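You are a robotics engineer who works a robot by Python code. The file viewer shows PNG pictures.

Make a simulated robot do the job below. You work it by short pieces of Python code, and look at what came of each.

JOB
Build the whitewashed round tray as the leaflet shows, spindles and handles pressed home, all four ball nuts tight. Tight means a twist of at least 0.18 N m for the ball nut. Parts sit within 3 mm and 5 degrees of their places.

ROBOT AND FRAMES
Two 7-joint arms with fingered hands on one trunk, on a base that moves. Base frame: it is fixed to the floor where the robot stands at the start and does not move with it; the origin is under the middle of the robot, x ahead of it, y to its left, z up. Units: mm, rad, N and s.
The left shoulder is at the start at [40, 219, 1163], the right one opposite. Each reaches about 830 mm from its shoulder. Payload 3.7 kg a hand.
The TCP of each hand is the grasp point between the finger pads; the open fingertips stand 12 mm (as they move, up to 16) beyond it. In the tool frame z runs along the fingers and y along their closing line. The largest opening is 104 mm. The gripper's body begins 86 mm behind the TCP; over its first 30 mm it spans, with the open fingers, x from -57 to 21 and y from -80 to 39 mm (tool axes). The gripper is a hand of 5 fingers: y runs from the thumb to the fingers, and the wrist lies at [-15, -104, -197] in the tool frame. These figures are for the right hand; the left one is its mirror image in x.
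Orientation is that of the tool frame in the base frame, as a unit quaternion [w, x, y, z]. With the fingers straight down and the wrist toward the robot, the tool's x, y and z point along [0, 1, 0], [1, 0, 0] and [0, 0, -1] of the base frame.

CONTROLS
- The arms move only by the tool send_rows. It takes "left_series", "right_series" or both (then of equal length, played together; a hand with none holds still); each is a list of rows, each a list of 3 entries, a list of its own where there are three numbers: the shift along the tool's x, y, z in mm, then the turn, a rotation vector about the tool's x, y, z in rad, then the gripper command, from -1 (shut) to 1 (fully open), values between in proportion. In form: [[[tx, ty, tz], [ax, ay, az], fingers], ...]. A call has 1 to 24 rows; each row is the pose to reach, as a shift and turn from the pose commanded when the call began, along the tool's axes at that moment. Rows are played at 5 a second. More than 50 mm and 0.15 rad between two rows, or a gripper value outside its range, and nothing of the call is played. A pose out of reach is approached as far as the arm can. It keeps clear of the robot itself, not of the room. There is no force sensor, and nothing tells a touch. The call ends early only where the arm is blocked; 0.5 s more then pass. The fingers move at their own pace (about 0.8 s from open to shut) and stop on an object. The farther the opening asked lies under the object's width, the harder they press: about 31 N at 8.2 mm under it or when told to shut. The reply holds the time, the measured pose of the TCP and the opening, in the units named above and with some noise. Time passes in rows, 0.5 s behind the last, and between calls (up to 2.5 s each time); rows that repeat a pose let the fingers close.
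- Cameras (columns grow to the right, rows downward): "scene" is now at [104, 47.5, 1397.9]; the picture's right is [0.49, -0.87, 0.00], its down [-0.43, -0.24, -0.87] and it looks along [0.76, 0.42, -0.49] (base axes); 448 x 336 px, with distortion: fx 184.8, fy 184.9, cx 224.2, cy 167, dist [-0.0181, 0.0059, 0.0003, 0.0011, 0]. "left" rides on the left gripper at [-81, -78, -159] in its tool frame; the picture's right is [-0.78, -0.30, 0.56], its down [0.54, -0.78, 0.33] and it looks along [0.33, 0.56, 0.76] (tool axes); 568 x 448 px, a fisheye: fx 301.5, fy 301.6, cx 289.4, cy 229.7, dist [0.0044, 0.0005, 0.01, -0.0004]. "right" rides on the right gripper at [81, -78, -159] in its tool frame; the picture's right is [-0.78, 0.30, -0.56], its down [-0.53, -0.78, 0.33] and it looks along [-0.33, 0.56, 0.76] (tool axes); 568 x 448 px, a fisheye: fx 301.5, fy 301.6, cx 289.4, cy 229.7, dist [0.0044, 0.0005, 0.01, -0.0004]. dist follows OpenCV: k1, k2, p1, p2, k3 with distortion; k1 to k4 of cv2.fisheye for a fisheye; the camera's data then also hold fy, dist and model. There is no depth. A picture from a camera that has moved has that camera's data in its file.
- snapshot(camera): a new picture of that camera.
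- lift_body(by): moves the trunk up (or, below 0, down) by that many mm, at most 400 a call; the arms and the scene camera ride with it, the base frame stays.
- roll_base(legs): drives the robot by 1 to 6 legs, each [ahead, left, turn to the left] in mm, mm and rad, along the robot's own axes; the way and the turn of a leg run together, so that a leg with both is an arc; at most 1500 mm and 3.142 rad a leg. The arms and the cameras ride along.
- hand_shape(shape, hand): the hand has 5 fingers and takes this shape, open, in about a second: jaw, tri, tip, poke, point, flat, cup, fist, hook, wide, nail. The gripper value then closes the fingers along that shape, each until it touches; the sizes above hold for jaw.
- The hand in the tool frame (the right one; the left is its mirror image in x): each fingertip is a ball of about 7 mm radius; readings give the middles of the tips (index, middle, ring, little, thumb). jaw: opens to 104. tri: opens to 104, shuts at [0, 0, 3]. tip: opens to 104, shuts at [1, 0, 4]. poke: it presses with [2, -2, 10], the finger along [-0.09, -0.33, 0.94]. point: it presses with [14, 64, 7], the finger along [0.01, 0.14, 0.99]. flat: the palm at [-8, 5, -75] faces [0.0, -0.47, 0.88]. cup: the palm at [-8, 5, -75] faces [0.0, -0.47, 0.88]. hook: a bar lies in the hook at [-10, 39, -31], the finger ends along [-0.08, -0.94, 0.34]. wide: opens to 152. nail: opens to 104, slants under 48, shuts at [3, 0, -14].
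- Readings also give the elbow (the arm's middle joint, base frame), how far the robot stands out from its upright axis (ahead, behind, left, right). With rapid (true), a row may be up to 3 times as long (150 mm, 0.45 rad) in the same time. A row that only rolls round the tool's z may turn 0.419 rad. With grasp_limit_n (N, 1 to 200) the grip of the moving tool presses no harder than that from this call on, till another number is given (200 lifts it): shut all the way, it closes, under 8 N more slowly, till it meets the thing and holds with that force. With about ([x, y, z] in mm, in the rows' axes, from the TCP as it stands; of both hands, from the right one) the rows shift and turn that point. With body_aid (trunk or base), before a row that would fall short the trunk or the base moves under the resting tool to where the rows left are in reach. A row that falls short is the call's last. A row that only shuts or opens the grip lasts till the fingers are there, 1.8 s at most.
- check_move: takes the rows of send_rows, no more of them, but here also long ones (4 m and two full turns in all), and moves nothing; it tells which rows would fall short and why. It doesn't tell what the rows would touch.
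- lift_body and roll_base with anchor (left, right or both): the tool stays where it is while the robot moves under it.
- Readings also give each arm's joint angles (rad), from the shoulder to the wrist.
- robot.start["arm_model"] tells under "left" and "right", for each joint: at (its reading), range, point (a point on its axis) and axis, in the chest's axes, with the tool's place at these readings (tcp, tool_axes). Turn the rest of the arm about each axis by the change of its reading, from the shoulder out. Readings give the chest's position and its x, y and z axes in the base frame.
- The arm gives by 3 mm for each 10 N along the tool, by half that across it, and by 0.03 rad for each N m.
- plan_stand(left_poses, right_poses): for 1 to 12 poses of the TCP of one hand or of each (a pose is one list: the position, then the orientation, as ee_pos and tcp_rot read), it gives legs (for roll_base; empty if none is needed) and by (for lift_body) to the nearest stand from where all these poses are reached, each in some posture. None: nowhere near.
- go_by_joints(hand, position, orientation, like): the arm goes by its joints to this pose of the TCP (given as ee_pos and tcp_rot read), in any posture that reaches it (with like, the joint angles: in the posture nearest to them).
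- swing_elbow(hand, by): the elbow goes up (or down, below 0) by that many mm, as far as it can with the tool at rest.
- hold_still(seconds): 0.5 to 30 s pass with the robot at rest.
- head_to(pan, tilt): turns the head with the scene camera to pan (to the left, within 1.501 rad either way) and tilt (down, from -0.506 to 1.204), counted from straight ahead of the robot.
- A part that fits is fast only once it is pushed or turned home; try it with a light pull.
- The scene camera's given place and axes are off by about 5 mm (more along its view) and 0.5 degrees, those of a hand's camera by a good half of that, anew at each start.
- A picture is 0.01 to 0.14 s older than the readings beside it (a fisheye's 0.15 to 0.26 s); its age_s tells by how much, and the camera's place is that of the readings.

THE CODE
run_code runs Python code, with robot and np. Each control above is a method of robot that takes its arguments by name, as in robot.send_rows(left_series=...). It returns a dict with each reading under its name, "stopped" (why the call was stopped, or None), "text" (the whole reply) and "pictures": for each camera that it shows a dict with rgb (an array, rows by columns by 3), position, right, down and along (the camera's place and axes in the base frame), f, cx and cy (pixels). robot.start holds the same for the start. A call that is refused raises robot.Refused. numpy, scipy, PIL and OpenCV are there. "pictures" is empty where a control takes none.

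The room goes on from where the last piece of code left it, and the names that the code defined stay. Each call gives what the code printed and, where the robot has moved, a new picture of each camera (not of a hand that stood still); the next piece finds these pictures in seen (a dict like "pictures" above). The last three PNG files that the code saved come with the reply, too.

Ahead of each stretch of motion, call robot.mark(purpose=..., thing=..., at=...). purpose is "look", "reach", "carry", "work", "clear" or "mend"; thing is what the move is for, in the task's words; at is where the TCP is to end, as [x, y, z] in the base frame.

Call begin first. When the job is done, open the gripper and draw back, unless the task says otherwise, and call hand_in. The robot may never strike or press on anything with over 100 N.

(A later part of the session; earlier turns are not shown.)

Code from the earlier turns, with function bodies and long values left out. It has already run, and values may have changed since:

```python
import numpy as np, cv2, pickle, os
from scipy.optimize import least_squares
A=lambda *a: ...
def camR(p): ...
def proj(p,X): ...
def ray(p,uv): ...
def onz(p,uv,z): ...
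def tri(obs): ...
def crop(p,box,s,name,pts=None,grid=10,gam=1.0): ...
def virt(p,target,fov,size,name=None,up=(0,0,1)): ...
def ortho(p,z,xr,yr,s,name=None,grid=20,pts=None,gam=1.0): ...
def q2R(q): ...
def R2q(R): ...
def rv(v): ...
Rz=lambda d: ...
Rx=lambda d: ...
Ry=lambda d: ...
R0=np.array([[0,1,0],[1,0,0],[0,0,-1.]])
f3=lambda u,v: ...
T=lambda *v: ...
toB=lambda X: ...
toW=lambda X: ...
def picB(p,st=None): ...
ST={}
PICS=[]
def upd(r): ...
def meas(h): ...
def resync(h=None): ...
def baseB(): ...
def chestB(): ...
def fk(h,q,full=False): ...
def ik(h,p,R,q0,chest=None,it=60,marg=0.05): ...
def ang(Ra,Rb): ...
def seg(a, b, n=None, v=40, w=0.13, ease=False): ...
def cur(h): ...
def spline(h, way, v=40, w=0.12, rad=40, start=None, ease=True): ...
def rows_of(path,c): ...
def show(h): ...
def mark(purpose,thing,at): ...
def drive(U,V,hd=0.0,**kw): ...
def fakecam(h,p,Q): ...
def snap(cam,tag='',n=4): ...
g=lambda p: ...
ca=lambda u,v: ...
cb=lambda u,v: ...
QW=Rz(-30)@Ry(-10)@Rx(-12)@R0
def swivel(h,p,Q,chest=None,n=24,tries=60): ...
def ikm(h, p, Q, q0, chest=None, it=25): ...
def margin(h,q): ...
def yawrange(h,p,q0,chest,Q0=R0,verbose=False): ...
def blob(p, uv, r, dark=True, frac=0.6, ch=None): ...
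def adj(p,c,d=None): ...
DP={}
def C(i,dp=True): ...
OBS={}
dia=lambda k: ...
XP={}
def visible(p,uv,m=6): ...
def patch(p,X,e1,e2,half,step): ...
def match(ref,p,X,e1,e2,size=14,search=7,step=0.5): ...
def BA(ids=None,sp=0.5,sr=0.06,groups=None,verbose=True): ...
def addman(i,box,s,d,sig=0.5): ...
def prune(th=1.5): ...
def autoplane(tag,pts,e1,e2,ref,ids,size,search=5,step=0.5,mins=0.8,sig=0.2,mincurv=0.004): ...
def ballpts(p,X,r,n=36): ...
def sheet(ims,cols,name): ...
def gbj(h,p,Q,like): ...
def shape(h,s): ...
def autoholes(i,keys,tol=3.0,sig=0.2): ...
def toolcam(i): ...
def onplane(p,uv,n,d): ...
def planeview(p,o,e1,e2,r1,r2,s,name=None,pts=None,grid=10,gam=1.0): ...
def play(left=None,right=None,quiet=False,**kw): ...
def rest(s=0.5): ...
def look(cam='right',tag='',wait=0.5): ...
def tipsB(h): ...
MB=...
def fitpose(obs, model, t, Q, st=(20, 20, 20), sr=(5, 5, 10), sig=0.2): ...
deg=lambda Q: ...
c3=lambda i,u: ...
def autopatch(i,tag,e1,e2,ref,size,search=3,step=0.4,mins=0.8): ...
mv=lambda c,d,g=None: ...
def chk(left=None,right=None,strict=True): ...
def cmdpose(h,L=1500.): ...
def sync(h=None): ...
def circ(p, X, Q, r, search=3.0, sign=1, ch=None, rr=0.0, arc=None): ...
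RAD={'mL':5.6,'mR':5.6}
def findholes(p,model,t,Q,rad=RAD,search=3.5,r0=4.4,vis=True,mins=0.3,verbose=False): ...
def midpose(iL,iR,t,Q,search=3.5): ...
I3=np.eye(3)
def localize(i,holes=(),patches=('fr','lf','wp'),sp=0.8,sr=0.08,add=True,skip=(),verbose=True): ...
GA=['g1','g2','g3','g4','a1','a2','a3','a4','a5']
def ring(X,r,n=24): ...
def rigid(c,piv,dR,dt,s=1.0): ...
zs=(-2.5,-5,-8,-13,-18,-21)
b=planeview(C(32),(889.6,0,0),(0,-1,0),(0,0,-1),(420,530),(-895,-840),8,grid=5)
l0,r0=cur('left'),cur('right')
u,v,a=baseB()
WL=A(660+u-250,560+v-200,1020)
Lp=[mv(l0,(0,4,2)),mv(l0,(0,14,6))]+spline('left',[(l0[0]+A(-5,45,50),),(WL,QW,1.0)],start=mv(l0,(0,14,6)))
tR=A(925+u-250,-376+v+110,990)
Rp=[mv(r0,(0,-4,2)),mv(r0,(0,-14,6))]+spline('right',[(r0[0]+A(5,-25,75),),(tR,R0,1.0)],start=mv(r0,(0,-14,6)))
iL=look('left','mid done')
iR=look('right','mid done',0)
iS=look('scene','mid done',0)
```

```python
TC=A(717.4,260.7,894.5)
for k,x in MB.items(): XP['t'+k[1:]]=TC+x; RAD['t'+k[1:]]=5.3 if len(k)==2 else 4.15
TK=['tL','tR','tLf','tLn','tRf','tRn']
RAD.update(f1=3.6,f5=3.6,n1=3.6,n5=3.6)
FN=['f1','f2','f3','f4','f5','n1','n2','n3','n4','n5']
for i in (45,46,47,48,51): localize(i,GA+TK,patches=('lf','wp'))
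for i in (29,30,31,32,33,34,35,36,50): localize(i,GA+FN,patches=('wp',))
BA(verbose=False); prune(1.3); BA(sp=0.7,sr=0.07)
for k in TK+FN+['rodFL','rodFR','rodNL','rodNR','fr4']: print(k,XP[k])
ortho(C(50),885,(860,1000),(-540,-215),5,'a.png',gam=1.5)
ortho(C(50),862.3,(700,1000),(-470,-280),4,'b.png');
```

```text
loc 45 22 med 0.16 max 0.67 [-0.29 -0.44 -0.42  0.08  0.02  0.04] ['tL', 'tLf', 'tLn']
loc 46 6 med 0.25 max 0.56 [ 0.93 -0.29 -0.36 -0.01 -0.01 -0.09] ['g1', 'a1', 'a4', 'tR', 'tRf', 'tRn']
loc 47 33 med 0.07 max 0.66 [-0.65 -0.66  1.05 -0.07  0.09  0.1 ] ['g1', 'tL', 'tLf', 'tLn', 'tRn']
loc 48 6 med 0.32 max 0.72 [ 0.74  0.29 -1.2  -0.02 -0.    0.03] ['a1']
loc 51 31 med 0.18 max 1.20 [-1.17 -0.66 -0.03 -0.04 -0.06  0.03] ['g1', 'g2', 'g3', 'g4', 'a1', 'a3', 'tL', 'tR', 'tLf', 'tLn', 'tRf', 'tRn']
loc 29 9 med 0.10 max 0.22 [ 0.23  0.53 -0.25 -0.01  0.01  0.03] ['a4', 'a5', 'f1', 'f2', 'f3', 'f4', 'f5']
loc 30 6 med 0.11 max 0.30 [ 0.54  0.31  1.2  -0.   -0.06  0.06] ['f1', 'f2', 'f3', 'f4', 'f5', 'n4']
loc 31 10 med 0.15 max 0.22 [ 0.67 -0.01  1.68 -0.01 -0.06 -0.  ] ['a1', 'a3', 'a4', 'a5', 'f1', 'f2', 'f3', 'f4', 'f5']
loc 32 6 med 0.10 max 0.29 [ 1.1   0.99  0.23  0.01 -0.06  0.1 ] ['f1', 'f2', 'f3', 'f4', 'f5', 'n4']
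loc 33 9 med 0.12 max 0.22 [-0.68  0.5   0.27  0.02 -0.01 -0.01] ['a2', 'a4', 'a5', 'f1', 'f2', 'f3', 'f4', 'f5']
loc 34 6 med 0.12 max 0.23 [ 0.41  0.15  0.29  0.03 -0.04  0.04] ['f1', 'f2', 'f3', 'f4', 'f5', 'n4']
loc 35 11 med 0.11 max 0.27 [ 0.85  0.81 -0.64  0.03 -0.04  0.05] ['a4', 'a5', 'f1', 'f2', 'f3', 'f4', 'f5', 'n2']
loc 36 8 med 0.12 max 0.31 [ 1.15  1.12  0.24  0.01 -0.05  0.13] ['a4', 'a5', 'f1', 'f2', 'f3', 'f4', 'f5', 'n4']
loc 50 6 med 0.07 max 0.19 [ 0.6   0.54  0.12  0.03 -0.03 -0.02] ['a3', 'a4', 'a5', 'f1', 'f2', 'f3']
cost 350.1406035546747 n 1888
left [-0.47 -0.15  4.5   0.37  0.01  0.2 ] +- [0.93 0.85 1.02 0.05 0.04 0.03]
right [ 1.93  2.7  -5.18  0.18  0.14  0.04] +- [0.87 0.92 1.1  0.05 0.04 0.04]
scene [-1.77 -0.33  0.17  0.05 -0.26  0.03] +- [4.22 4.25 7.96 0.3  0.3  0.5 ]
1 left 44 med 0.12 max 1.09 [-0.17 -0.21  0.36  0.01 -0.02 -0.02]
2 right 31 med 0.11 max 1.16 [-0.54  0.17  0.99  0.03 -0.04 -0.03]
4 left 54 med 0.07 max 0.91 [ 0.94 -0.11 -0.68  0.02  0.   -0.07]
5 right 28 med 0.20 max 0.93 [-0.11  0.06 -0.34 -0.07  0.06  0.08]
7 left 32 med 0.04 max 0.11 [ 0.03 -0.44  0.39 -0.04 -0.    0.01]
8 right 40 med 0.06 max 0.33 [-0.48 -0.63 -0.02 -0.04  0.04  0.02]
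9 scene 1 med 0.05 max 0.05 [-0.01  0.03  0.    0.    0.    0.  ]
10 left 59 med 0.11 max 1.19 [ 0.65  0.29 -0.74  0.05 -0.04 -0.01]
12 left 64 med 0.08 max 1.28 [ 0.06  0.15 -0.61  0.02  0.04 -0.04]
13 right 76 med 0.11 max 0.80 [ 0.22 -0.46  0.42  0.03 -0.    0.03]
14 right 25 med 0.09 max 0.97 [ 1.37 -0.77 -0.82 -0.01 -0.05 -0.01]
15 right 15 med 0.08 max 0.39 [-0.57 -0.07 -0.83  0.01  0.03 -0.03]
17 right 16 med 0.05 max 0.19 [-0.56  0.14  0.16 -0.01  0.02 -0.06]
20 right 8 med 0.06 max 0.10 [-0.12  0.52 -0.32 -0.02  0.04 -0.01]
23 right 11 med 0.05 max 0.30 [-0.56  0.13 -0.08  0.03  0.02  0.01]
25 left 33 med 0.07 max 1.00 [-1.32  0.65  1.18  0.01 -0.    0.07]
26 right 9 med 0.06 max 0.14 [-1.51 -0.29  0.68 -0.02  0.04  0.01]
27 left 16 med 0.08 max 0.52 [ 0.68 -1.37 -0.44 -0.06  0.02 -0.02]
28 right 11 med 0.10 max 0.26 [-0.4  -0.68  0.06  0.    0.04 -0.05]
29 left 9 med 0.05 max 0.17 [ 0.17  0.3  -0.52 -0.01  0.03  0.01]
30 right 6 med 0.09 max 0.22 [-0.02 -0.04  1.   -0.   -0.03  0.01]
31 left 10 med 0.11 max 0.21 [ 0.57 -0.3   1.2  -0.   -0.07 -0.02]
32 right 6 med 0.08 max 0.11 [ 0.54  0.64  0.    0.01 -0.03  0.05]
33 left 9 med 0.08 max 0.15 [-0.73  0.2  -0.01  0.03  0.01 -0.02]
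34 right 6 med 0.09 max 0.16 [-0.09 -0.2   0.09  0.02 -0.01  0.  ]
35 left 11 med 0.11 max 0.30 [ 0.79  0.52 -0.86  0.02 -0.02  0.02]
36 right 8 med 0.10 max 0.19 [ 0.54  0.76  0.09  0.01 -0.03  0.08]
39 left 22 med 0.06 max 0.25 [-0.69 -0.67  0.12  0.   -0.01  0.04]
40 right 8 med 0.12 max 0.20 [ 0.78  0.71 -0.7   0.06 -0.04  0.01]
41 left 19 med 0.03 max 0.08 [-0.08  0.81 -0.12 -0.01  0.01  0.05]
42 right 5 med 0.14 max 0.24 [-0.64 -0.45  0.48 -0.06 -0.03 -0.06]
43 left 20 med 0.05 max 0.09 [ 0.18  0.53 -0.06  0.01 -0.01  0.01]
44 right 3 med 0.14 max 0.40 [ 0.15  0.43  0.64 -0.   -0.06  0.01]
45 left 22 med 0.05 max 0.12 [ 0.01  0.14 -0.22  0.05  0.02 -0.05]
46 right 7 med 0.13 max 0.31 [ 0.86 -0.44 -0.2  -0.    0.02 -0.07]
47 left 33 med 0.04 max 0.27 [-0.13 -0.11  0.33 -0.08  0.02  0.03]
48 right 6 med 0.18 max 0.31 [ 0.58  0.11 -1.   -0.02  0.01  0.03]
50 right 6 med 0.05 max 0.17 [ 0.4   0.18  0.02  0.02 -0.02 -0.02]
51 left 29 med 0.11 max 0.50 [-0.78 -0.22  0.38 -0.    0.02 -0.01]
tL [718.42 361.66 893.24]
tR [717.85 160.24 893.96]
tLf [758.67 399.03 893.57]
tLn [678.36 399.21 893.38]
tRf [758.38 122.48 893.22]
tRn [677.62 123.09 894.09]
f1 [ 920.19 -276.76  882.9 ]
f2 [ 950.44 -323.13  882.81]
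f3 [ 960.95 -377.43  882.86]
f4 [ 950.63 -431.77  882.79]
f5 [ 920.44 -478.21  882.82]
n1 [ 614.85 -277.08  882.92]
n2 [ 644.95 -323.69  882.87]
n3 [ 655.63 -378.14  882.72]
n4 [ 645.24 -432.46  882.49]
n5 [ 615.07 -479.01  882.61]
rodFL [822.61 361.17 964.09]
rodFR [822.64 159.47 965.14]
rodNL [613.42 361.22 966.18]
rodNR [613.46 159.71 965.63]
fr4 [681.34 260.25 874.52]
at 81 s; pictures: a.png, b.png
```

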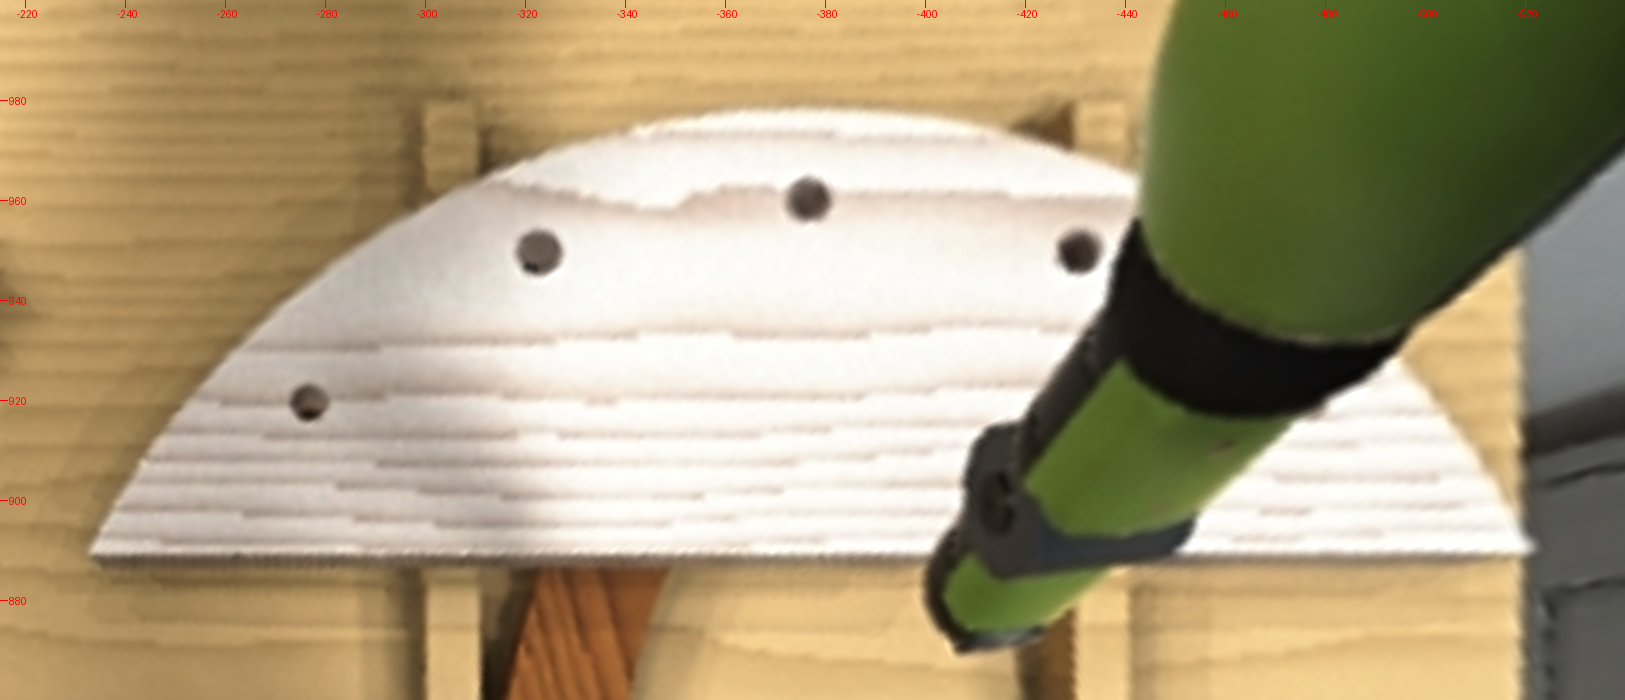

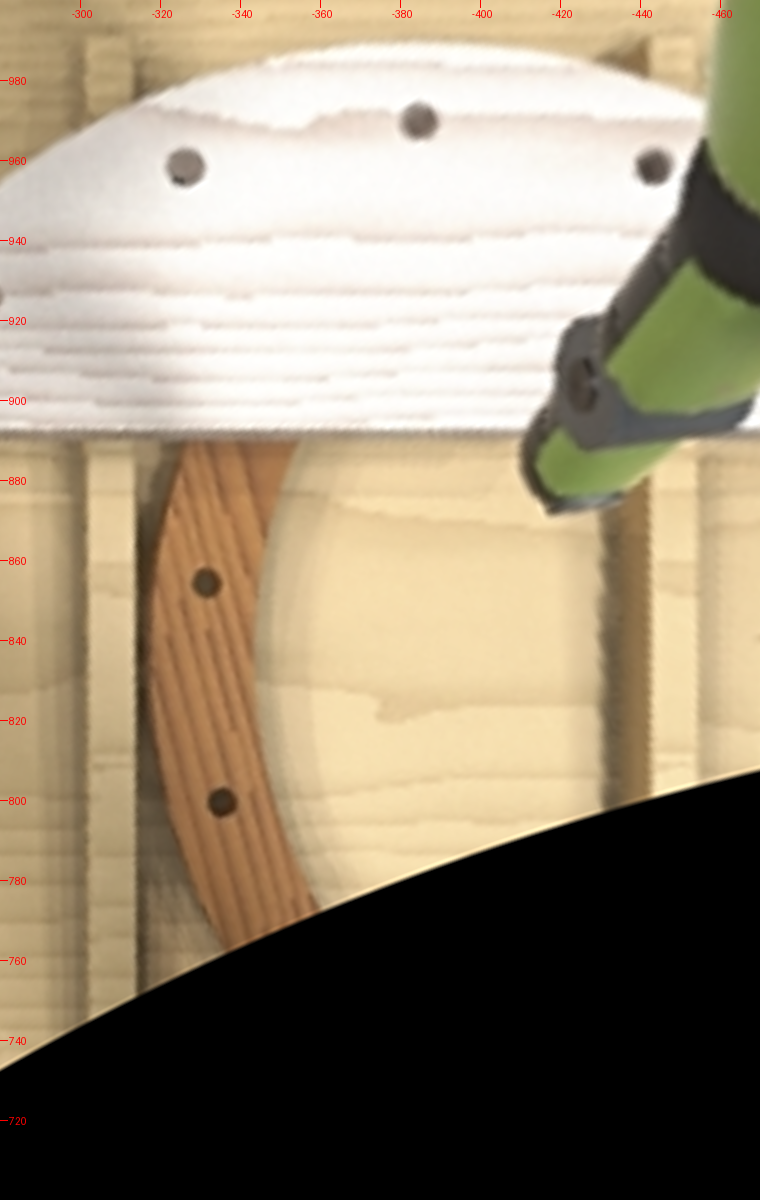

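```python
SB={'s1':A(104.7,100.8,0),'s2':A(134.7,54.3,0),'s3':A(145.3,0,0),'s4':A(134.7,-54.3,0),'s5':A(104.7,-100.8,0)}
RAD.update(s1=3.55,s5=3.55,s2=4.2,s3=4.2,s4=4.2)
def sidepose(ids,t,Q,search=4,sr=(3,3,10),st=(20,20,20),vis=False,verbose=True):
    obs=[(C(j),findholes(C(j),SB,t,Q,search=search,vis=vis,mins=0.45)) for j in ids]
    piv=A(118.7,0,0); M={k:x-piv for k,x in SB.items()}
    t2,Q2,e,sd=fitpose(obs,M,t+Q@piv,Q,st=st,sr=sr)
    if verbose: print([list(o[1]) for o in obs],'grip centre',t2,'rot',deg(Q2@Q.T),'res',round(e,2),'sd',sd)
    return t2-Q2@piv,Q2
pth=spline('right',[((934.3,-373.5,915),R0),((934.3,-373.5,879),R0)],v=30)
pth+=[(pth[-1][0],R0,-1.0)]
chk(right=pth); mark('reach','far side board',pth[-1][0]); play(right=pth)
i1=look(tag='far gripped'); print(ST['right_opening'],ST['right_fingertips'])
c=cur('right'); mark('carry','far side board',c[0]+A(0,0,25)); play(right=[mv(c,(0,0,5)),mv(c,(0,0,15)),mv(c,(0,0,25))])
i2=look(tag='far lifted'); print(ST['right_opening'],ST['right_fingertips'])
sidepose([i1],A(815.6,-377.45,882.8),I3); SP=sidepose([i2],A(815.6,-377.45,907),I3,6)
crop(PICS[i2],(0,80,440,448),3,'a.png',grid=20);
```

```text
right t=82.9 at [ 935.36 -372.98  880.6 ] err [1.06 0.52 1.6 ] rot [-0.13  0.19  0.19] open 91.6 q [ 1.41  0.59 -1.09  1.08  1.   -1.25  0.42]
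pic 52 right far gripped
92.0 [[6.2, 52.1, 4.1], [-11.4, 50.1, 4.0], [-28.1, 49.3, 0.4], [-41.3, 45.7, -14.0], [0.7, -49.3, 4.3]]
right t=84.4 at [ 934.48 -372.21  905.7 ] err [0.18 1.29 1.7 ] rot [-0.13  0.19  0.35] open 90.7 q [ 1.45  0.58 -1.08  1.07  1.01 -1.29  0.4 ]
pic 53 right far lifted
90.7 [[6.2, 52.1, 4.1], [-11.4, 50.1, 4.0], [-27.5, 47.9, -0.8], [-41.9, 46.8, -13.6], [0.5, -48.9, 4.4]]
[['s1', 's2', 's5']] grip centre [ 933.1  -378.56  883.22] rot [-0.48 -1.18 -0.62] res 0.02 sd [0.25 0.09 0.46 0.39 0.88 0.17]
[['s1', 's2', 's5']] grip centre [ 936.31 -379.08  906.93] rot [-0.54 -0.83 -1.55] res 0.02 sd [0.26 0.09 0.46 0.39 0.84 0.18]
at 85 s; pictures: scene, right, a.png
```

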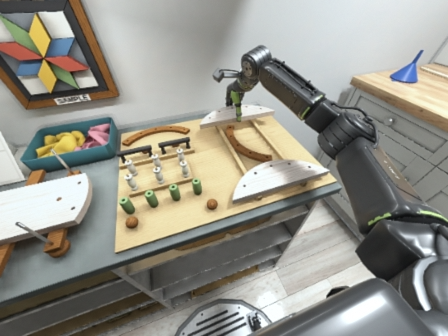

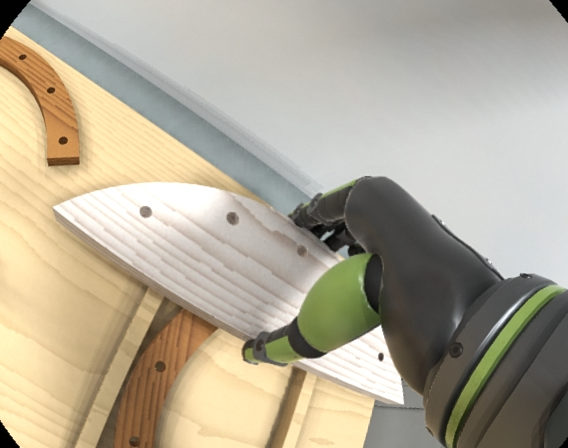

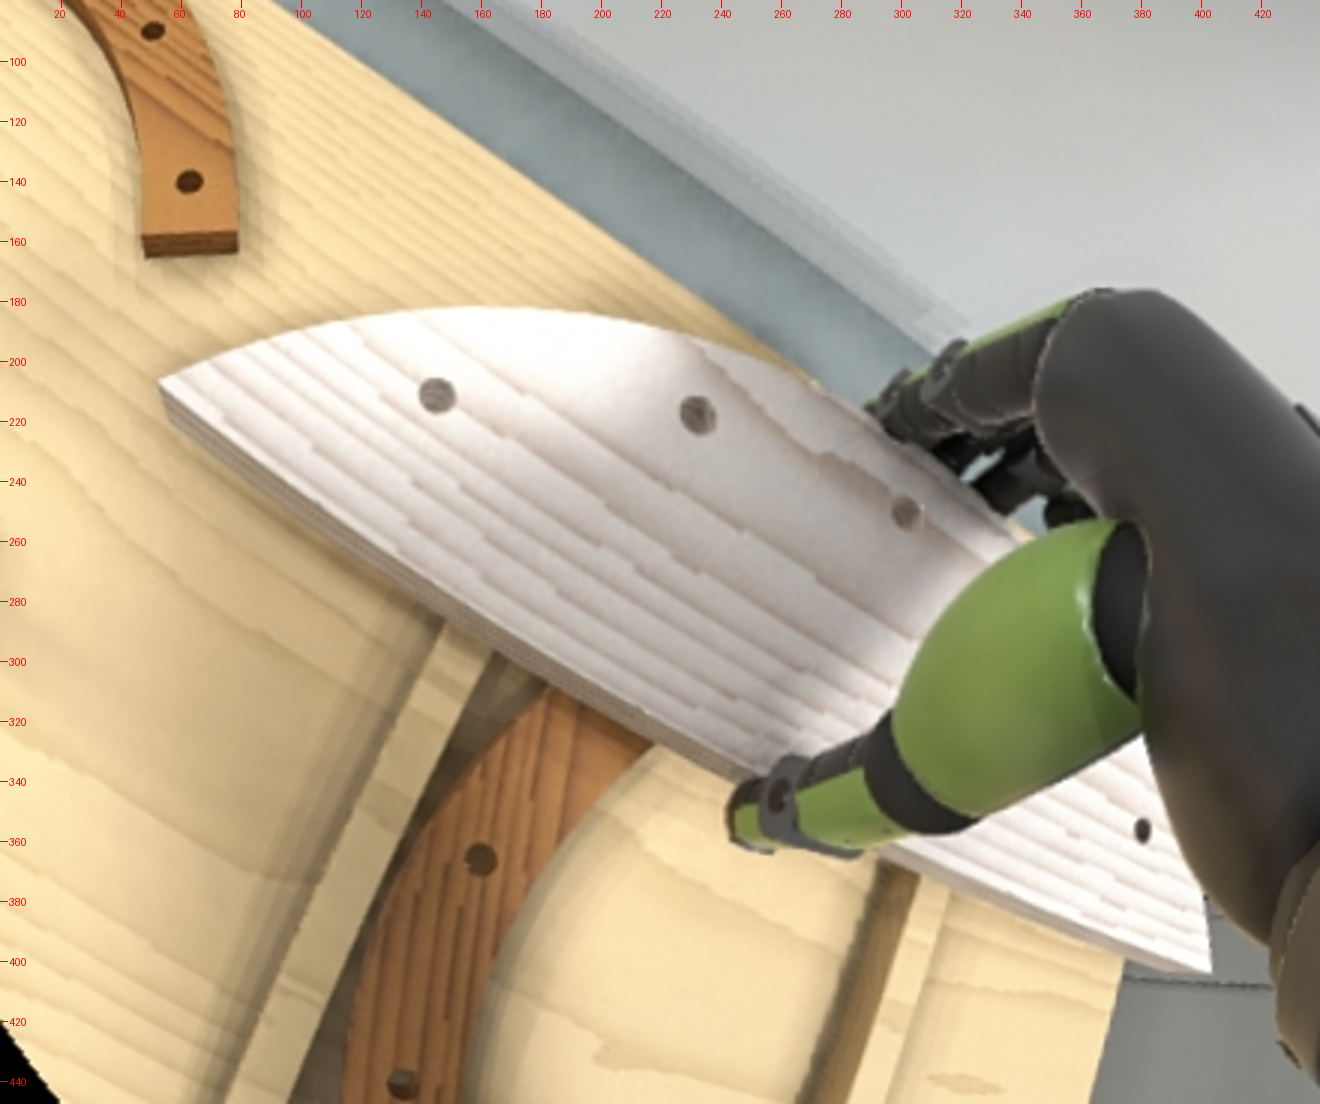

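```python
def sidepose(ids,t,Q,search=4,sr=(3,3,10),st=(20,20,20),vis=False,verbose=True,mins=0.3,skip=('s4',)):
    obs=[(C(j),findholes(C(j),{k:x for k,x in SB.items() if not(PICS[j]['cam']=='right' and k in skip)},t,Q,search=search,vis=vis,mins=mins)) for j in ids]
    piv=A(118.7,0,0); M={k:x-piv for k,x in SB.items()}
    t2,Q2,e,sd=fitpose(obs,M,t+Q@piv,Q,st=st,sr=sr)
    if verbose: print([list(o[1]) for o in obs],'grip centre',t2,'rot',deg(Q2@Q.T),'res',round(e,2),'sd',sd)
    return t2-Q2@piv,Q2
SP=sidepose([i2],*SP); print(deg(SP[1]))
def inhand(i,P):
    t,Q=PICS[i]['tcp']; d=DP.get(i,np.zeros(6)); return Q.T@(P[0]-d[:3]-t),Q.T@P[1]
IH=inhand(i2,SP)
def handfor(IH,t,Q): Qh=Q@IH[1].T; return t-Qh@IH[0],Qh
TC=A(718.1,260.7,893.3)
ph,Qh=handfor(IH,TC+A(0,0,1005-893.3),I3); print(ph,deg(Qh@R0.T))
u,v,a=baseB(); sh=A(250-u,200-v,0)
c=cur('right'); pth=spline('right',[(c[0]+A(-15,20,80),),(ph-sh,Qh)],v=35)
chk(right=pth); mark('carry','far side board',ph-sh); play(right=pth)
mark('carry','far side board',ph)
drive(250,200,0); rest(); sync()
iR=look('right','far over rods',0); iL=look('left','far over rods',0)
crop(PICS[iL],(290,0,568,260),6,'a.png',grid=20);crop(PICS[iR],(0,80,440,448),3,'b.png',grid=20);
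```

```text
[['s1', 's2', 's3', 's5']] grip centre [ 936.55 -379.02  906.46] rot [-0.18  0.45 -0.09] res 0.33 sd [0.21 0.09 0.39 0.33 0.53 0.16]
[-0.74 -0.39 -1.64]
[ 834.69  267.3  1003.94] [0.6  0.57 1.99]
right t=88.6 at [ 833.54  -35.79 1002.2 ] err [ 0.22  1.77 -1.74] rot [ 0.03 -0.28  0.1 ] open 88.9 q [ 1.67 -0.02 -1.17  1.14  0.93 -1.65  0.99]
base [252.75 192.72  -0.  ] None
sync left [ 661.08  553.64 1019.32] d [ 0.09 -0.49  0.32] [ 0.08 -0.05 -0.11] meas-cmd [-0.08  0.8  -0.42] [-0.08  0.05  0.11]
sync right [ 836.66  257.04 1003.09] d [-0.55  0.31  0.79] [-0.03 -0.04 -0.05] meas-cmd [ 0.56  0.   -0.99] [0.03 0.04 0.05]
pic 54 right far over rods
pic 55 left far over rods
at 92 s; pictures: scene, right, left, a.png, b.png
```

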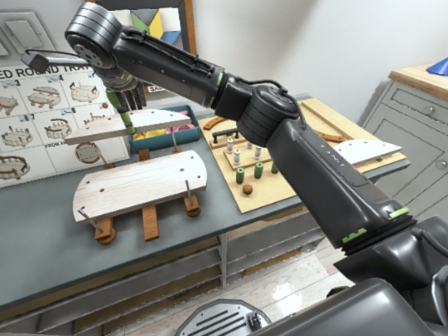

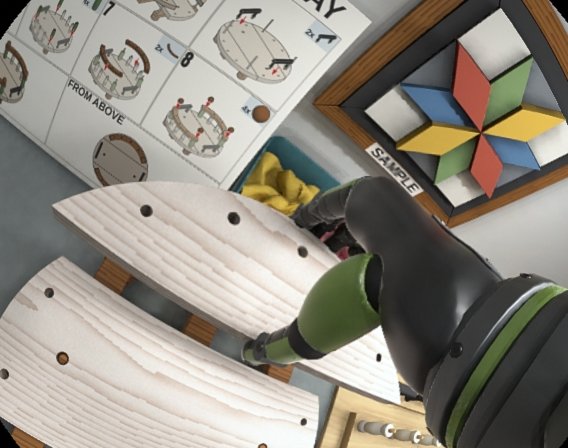

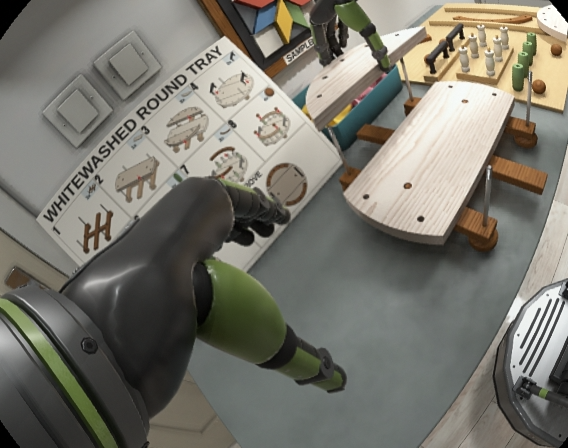

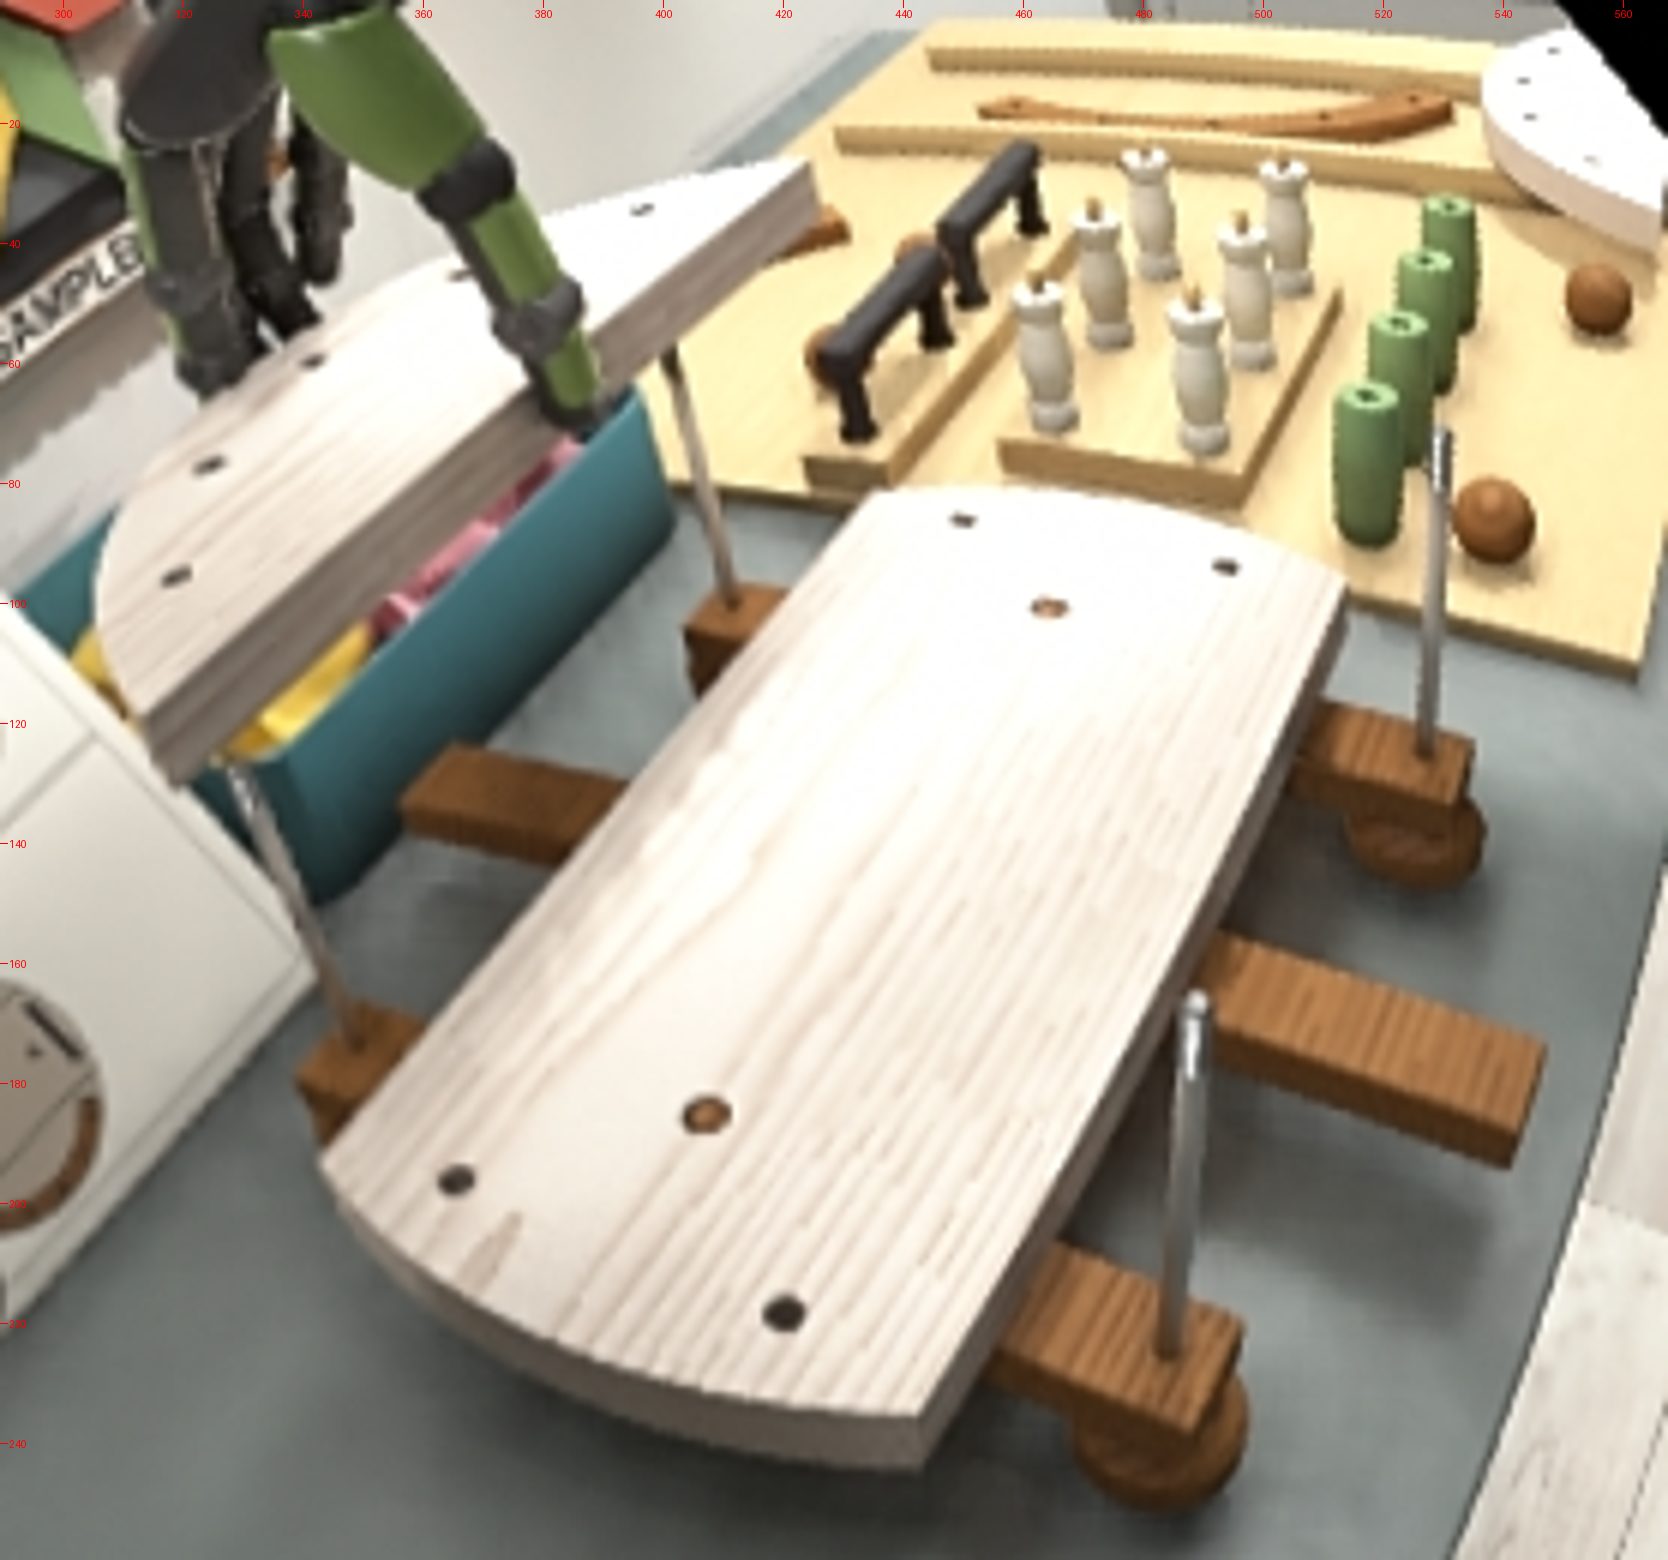

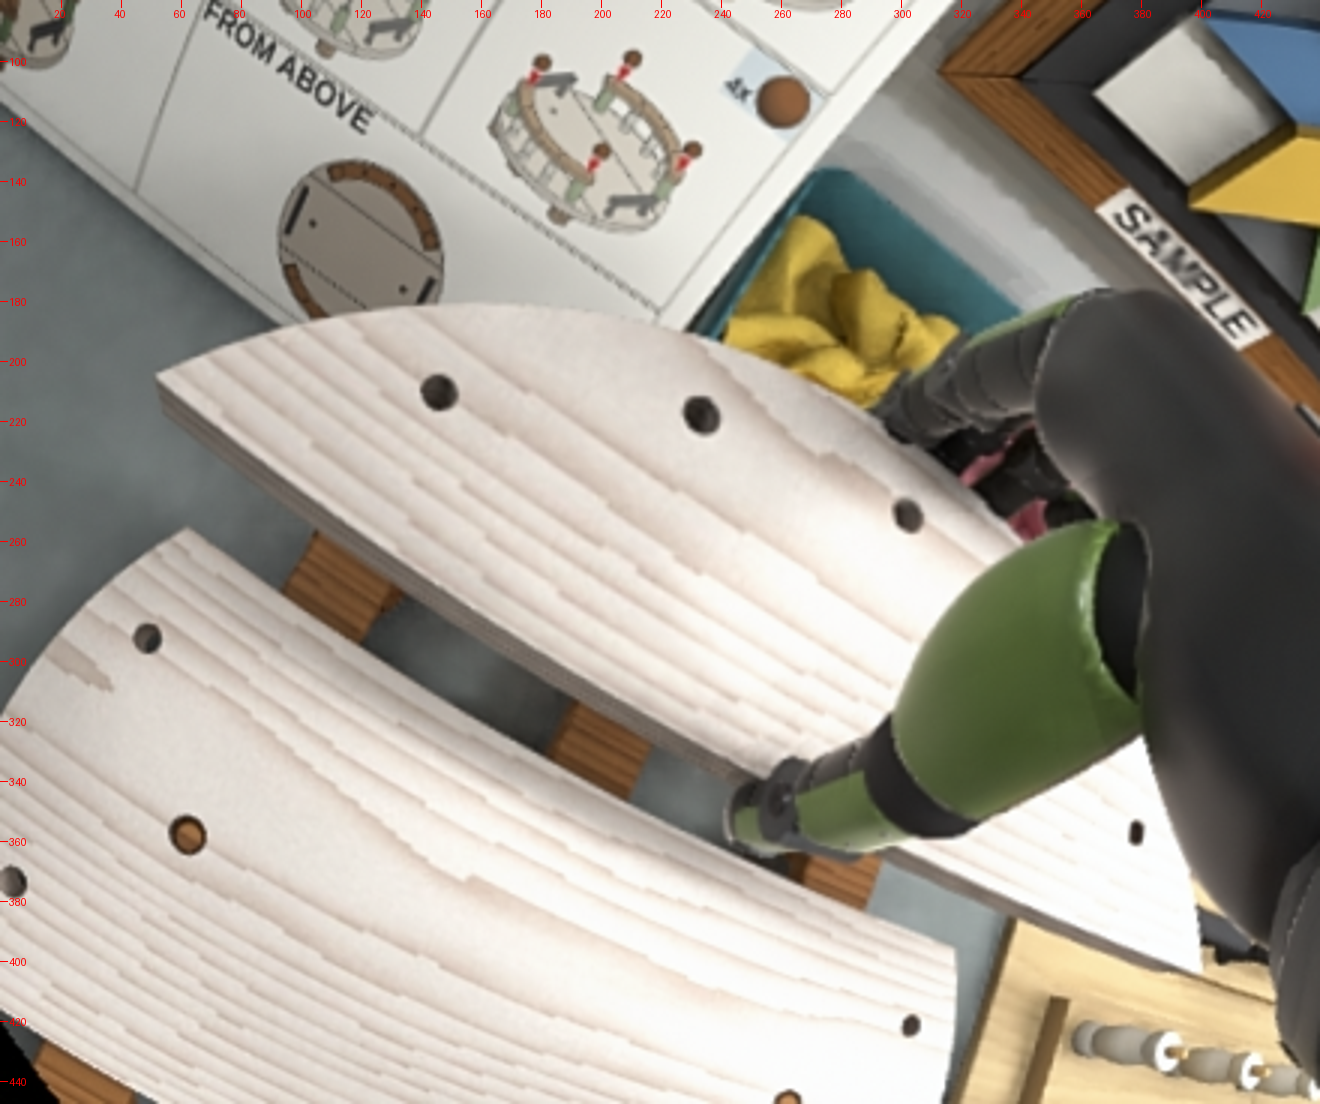

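```python
localize(iR,TK,patches=('lf','wp')); localize(iL,GA+TK,patches=('lf','wp'))
t,Q=PICS[iR]['tcp']; P0=(t+Q@IH[0],Q@IH[1])
P1=sidepose([iR],*P0,search=5); P2=sidepose([iR,iL],*P1,search=2.5); print(deg(P2[1]),[P2[0]+P2[1]@SB[k] for k in ('s1','s5')])
RODS={'FL':A(822.6,361.2),'FR':A(822.6,159.6),'NL':A(613.4,361.2),'NR':A(613.4,159.6)}
def cylpts(p,xy,r,z0,z1,n=12):
    d=np.r_[xy,0]-p['position']; s=A(-d[1],d[0],0); s/=np.linalg.norm(s)
    return proj(p,np.array([np.r_[xy,z]+k*r*s for z in np.linspace(z0,z1,n) for k in (-1,1)]))
def cropat(i,X,h,s,pts=None,gam=1.0,grid=10):
    uv=proj(C(i),X); return crop(PICS[i],(uv[0]-h[0],uv[1]-h[1],uv[0]+h[0],uv[1]+h[1]),s,None,pts=pts,gam=gam,grid=grid)
ims=[cropat(iL,np.r_[RODS[k],920],(22,45),9,cylpts(C(iL),RODS[k],3,875,966)) for k in RODS]
sheet(ims,4,'a.png')
```

```text
loc 54 26 med 0.25 max 2.26 [-0.47 -0.62 -0.22  0.02  0.07  0.02] ['tL', 'tLf', 'tRf']
loc 55 32 med 0.05 max 2.22 [-0.63  0.01 -0.38 -0.06 -0.03 -0.05] ['g3', 'g4', 'tL', 'tR', 'tLf', 'tLn']
[['s1', 's2', 's3', 's5']] grip centre [ 837.1   252.59 1004.94] rot [1.96 0.13 0.33] res 0.1 sd [0.23 0.08 0.43 0.33 0.56 0.18]
[['s1', 's2', 's3', 's5'], ['s1', 's2', 's4', 's5']] grip centre [ 836.87  252.53 1004.91] rot [-0.14 -0.1  -0.23] res 2.82 sd [0.1  0.08 0.14 0.09 0.31 0.07]
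[ 1.85 -0.25 -0.31] [array([ 823.4 ,  353.35, 1008.11]), array([ 822.34,  151.86, 1001.59])]
at 92 s; pictures: a.png
```

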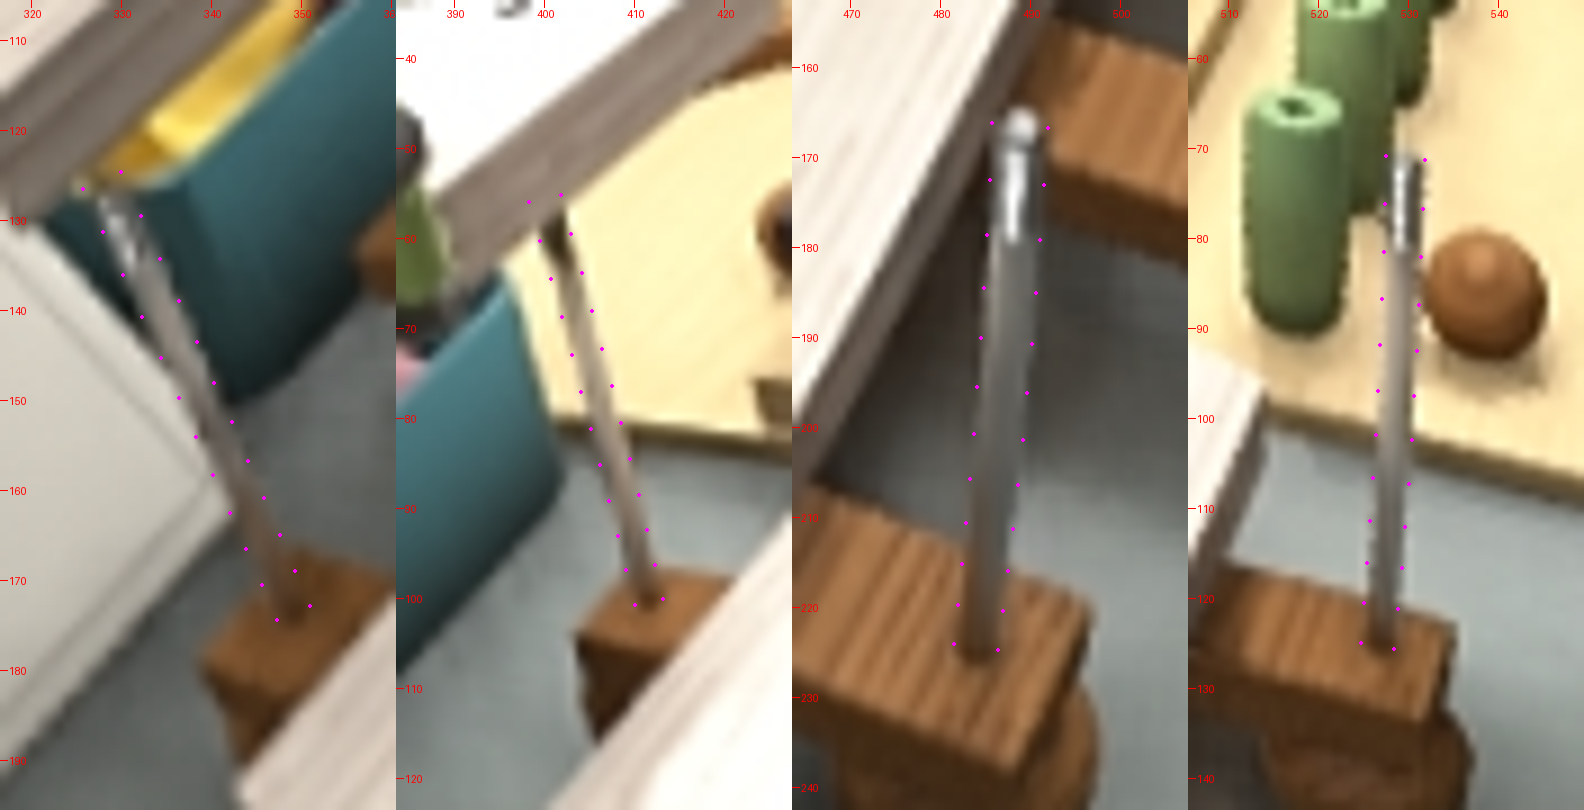

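```python
def fitpose(obs,model,t,Q,st=(20,20,20),sr=(5,5,10),sig=0.2):
    obs=[(p,dict(d)) for p,d in obs]
    def f(x):
        R=rv(np.radians(x[3:]))@Q; o=[x[:3]/A(st),x[3:]/A(sr)]
        for p,d in obs:
            for k,u in d.items(): o.append((proj(p,t+x[:3]+R@model[k])-u)/sig)
        return np.concatenate(o)
    while True:
        s=least_squares(f,np.zeros(6)); s=least_squares(f,s.x,loss='cauchy',f_scale=2); e=np.linalg.norm(s.fun[6:].reshape(-1,2),axis=1)*sig
        ks=[(d,k) for p,d in obs for k in d]
        if len(e)>4 and e.max()>1.2: d,k=ks[e.argmax()]; print('outlier',k,round(e.max(),1),end='; '); del d[k]
        else: break
    sd=np.sqrt(np.diag(np.linalg.pinv(s.jac.T@s.jac)))
    return t+s.x[:3],rv(np.radians(s.x[3:]))@Q,e.max(),sd
P2=sidepose([iR,iL],*P1,search=2.5)
RC=A(717.95,260.4,0)
def correct(h,P,Pt,piv=None):
    # rigid move of the hand that takes the part from pose P to pose Pt
    dR=Pt[1]@P[1].T; c=cur(h); return (Pt[0]+dR@(c[0]-P[0]),dR@c[1],c[2])
tg=correct('right',P2,(RC+A(0,0,987),I3)); pth=seg(cur('right'),tg,n=3,ease=True)
chk(right=pth); mark('carry','far side board',tg[0]); play(right=pth)
iR=look('right','far at rods'); iL=look('left','far at rods',0)
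def rep_side(iR,iL,t,Q,search=3.5):
    localize(iR,TK,patches=('lf','wp')); localize(iL,GA+TK,patches=('lf','wp'))
    P1=sidepose([iR],t,Q,search=search); P2=sidepose([iR,iL],*P1,search=2.0)
    for P in (P1,P2): print('bottom holes',[P[0]+P[1]@(SB[k]-A(0,0,18)) for k in ('s1','s5')],deg(P[1]))
    return P2
P2=rep_side(iR,iL,RC+A(0,0,987),I3)
```

```text
outlier s4 3.2; [['s1', 's2', 's3', 's5'], ['s1', 's2', 's4', 's5']] grip centre [ 837.14  252.58 1004.84] rot [-0.09 -0.02 -0.04] res 0.4 sd [0.12 0.08 0.17 0.1  0.34 0.07]
right t=93.0 at [836.33 264.77 984.5 ] err [ 0.18 -0.03 -0.6 ] rot [ 0.02  0.2  -0.13] open 88.8 q [ 1.71 -0.03 -1.29  1.12  1.   -1.59  1.03]
pic 56 right far at rods
pic 57 left far at rods
loc 56 21 med 0.19 max 2.56 [-0.81 -0.87 -1.1   0.13  0.02  0.07] ['tL', 'tLf', 'tRf']
loc 57 32 med 0.05 max 2.28 [-0.54  0.07 -0.36 -0.07 -0.03 -0.04] ['g3', 'g4', 'tL', 'tR', 'tLf', 'tLn']
[['s1', 's2', 's3', 's5']] grip centre [835.77 260.17 987.23] rot [-0.07 -0.1   0.67] res 0.2 sd [0.24 0.09 0.45 0.34 0.62 0.17]
[['s1', 's2', 's3', 's5'], ['s1', 's3', 's4']] grip centre [835.81 260.17 987.12] rot [-0.11 -0.09 -0.06] res 1.03 sd [0.12 0.09 0.17 0.11 0.33 0.07]
bottom holes [array([820.63, 360.78, 969.08]), array([822.98, 159.19, 969.34])] [-0.07 -0.1   0.67]
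bottom holes [array([820.8 , 360.76, 968.76]), array([822.94, 159.17, 969.39])] [-0.18 -0.18  0.61]
at 93 s; pictures: scene, right
```

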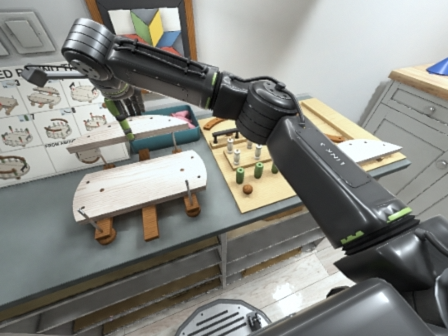

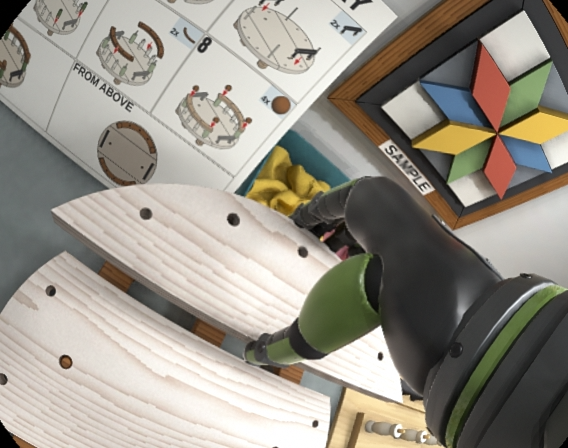

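```python
def sideoutline(P,z=0):
    a=np.radians(np.linspace(-63,63,40)); pts=np.r_[np.stack([163.3*np.cos(a),163.3*np.sin(a),0*a+z],1),[[74.1,y,z] for y in np.linspace(-145,145,30)]]
    return P[0]+pts@P[1].T
def holerings(P,M,r0=4.2,n=12): return np.concatenate([P[0]+(ring(x,RAD.get(k,r0),n))@P[1].T for k,x in M.items()])
pts=np.r_[proj(C(iL),np.r_[sideoutline(P2),sideoutline(P2,-18)[40:],holerings(P2,SB,n=6)]),cylpts(C(iL),RODS['FL'],2.6,875,966),cylpts(C(iL),RODS['FR'],2.6,875,966)]
crop(PICS[iL],(295,20,445,180),9,'a.png',pts=pts)
pts=proj(C(iR),np.r_[sideoutline(P2),sideoutline(P2,-18)[40:],holerings(P2,SB),holerings((A(718.15,260.9,893.5),Rz(-.16)),MB)])
crop(PICS[iR],(0,150,440,448),4,'b.png',pts=pts,grid=20); print(ST['right_fingertips'],PICS[54]['tips'])
for k in TK:
    if (k,iR) in OBS: print(k,OBS[(k,iR)]-proj(C(iR),XP[k]))
```

```text
[[5.7, 49.8, 4.3], [-11.5, 49.0, 4.1], [-27.9, 47.1, 0.1], [-41.9, 46.8, -13.6], [-0.2, -49.1, 4.0]] [[  5.7  49.8   4.3]
 [-11.5  49.    4.1]
 [-27.9  47.1   0.1]
 [-41.9  46.8 -13.6]
 [ -0.2 -49.1   4. ]]
tL [-0.04 -0.03]
tLf [-0.31 -0.06]
tRf [-0.07  0.09]
at 93 s; pictures: a.png, b.png
```

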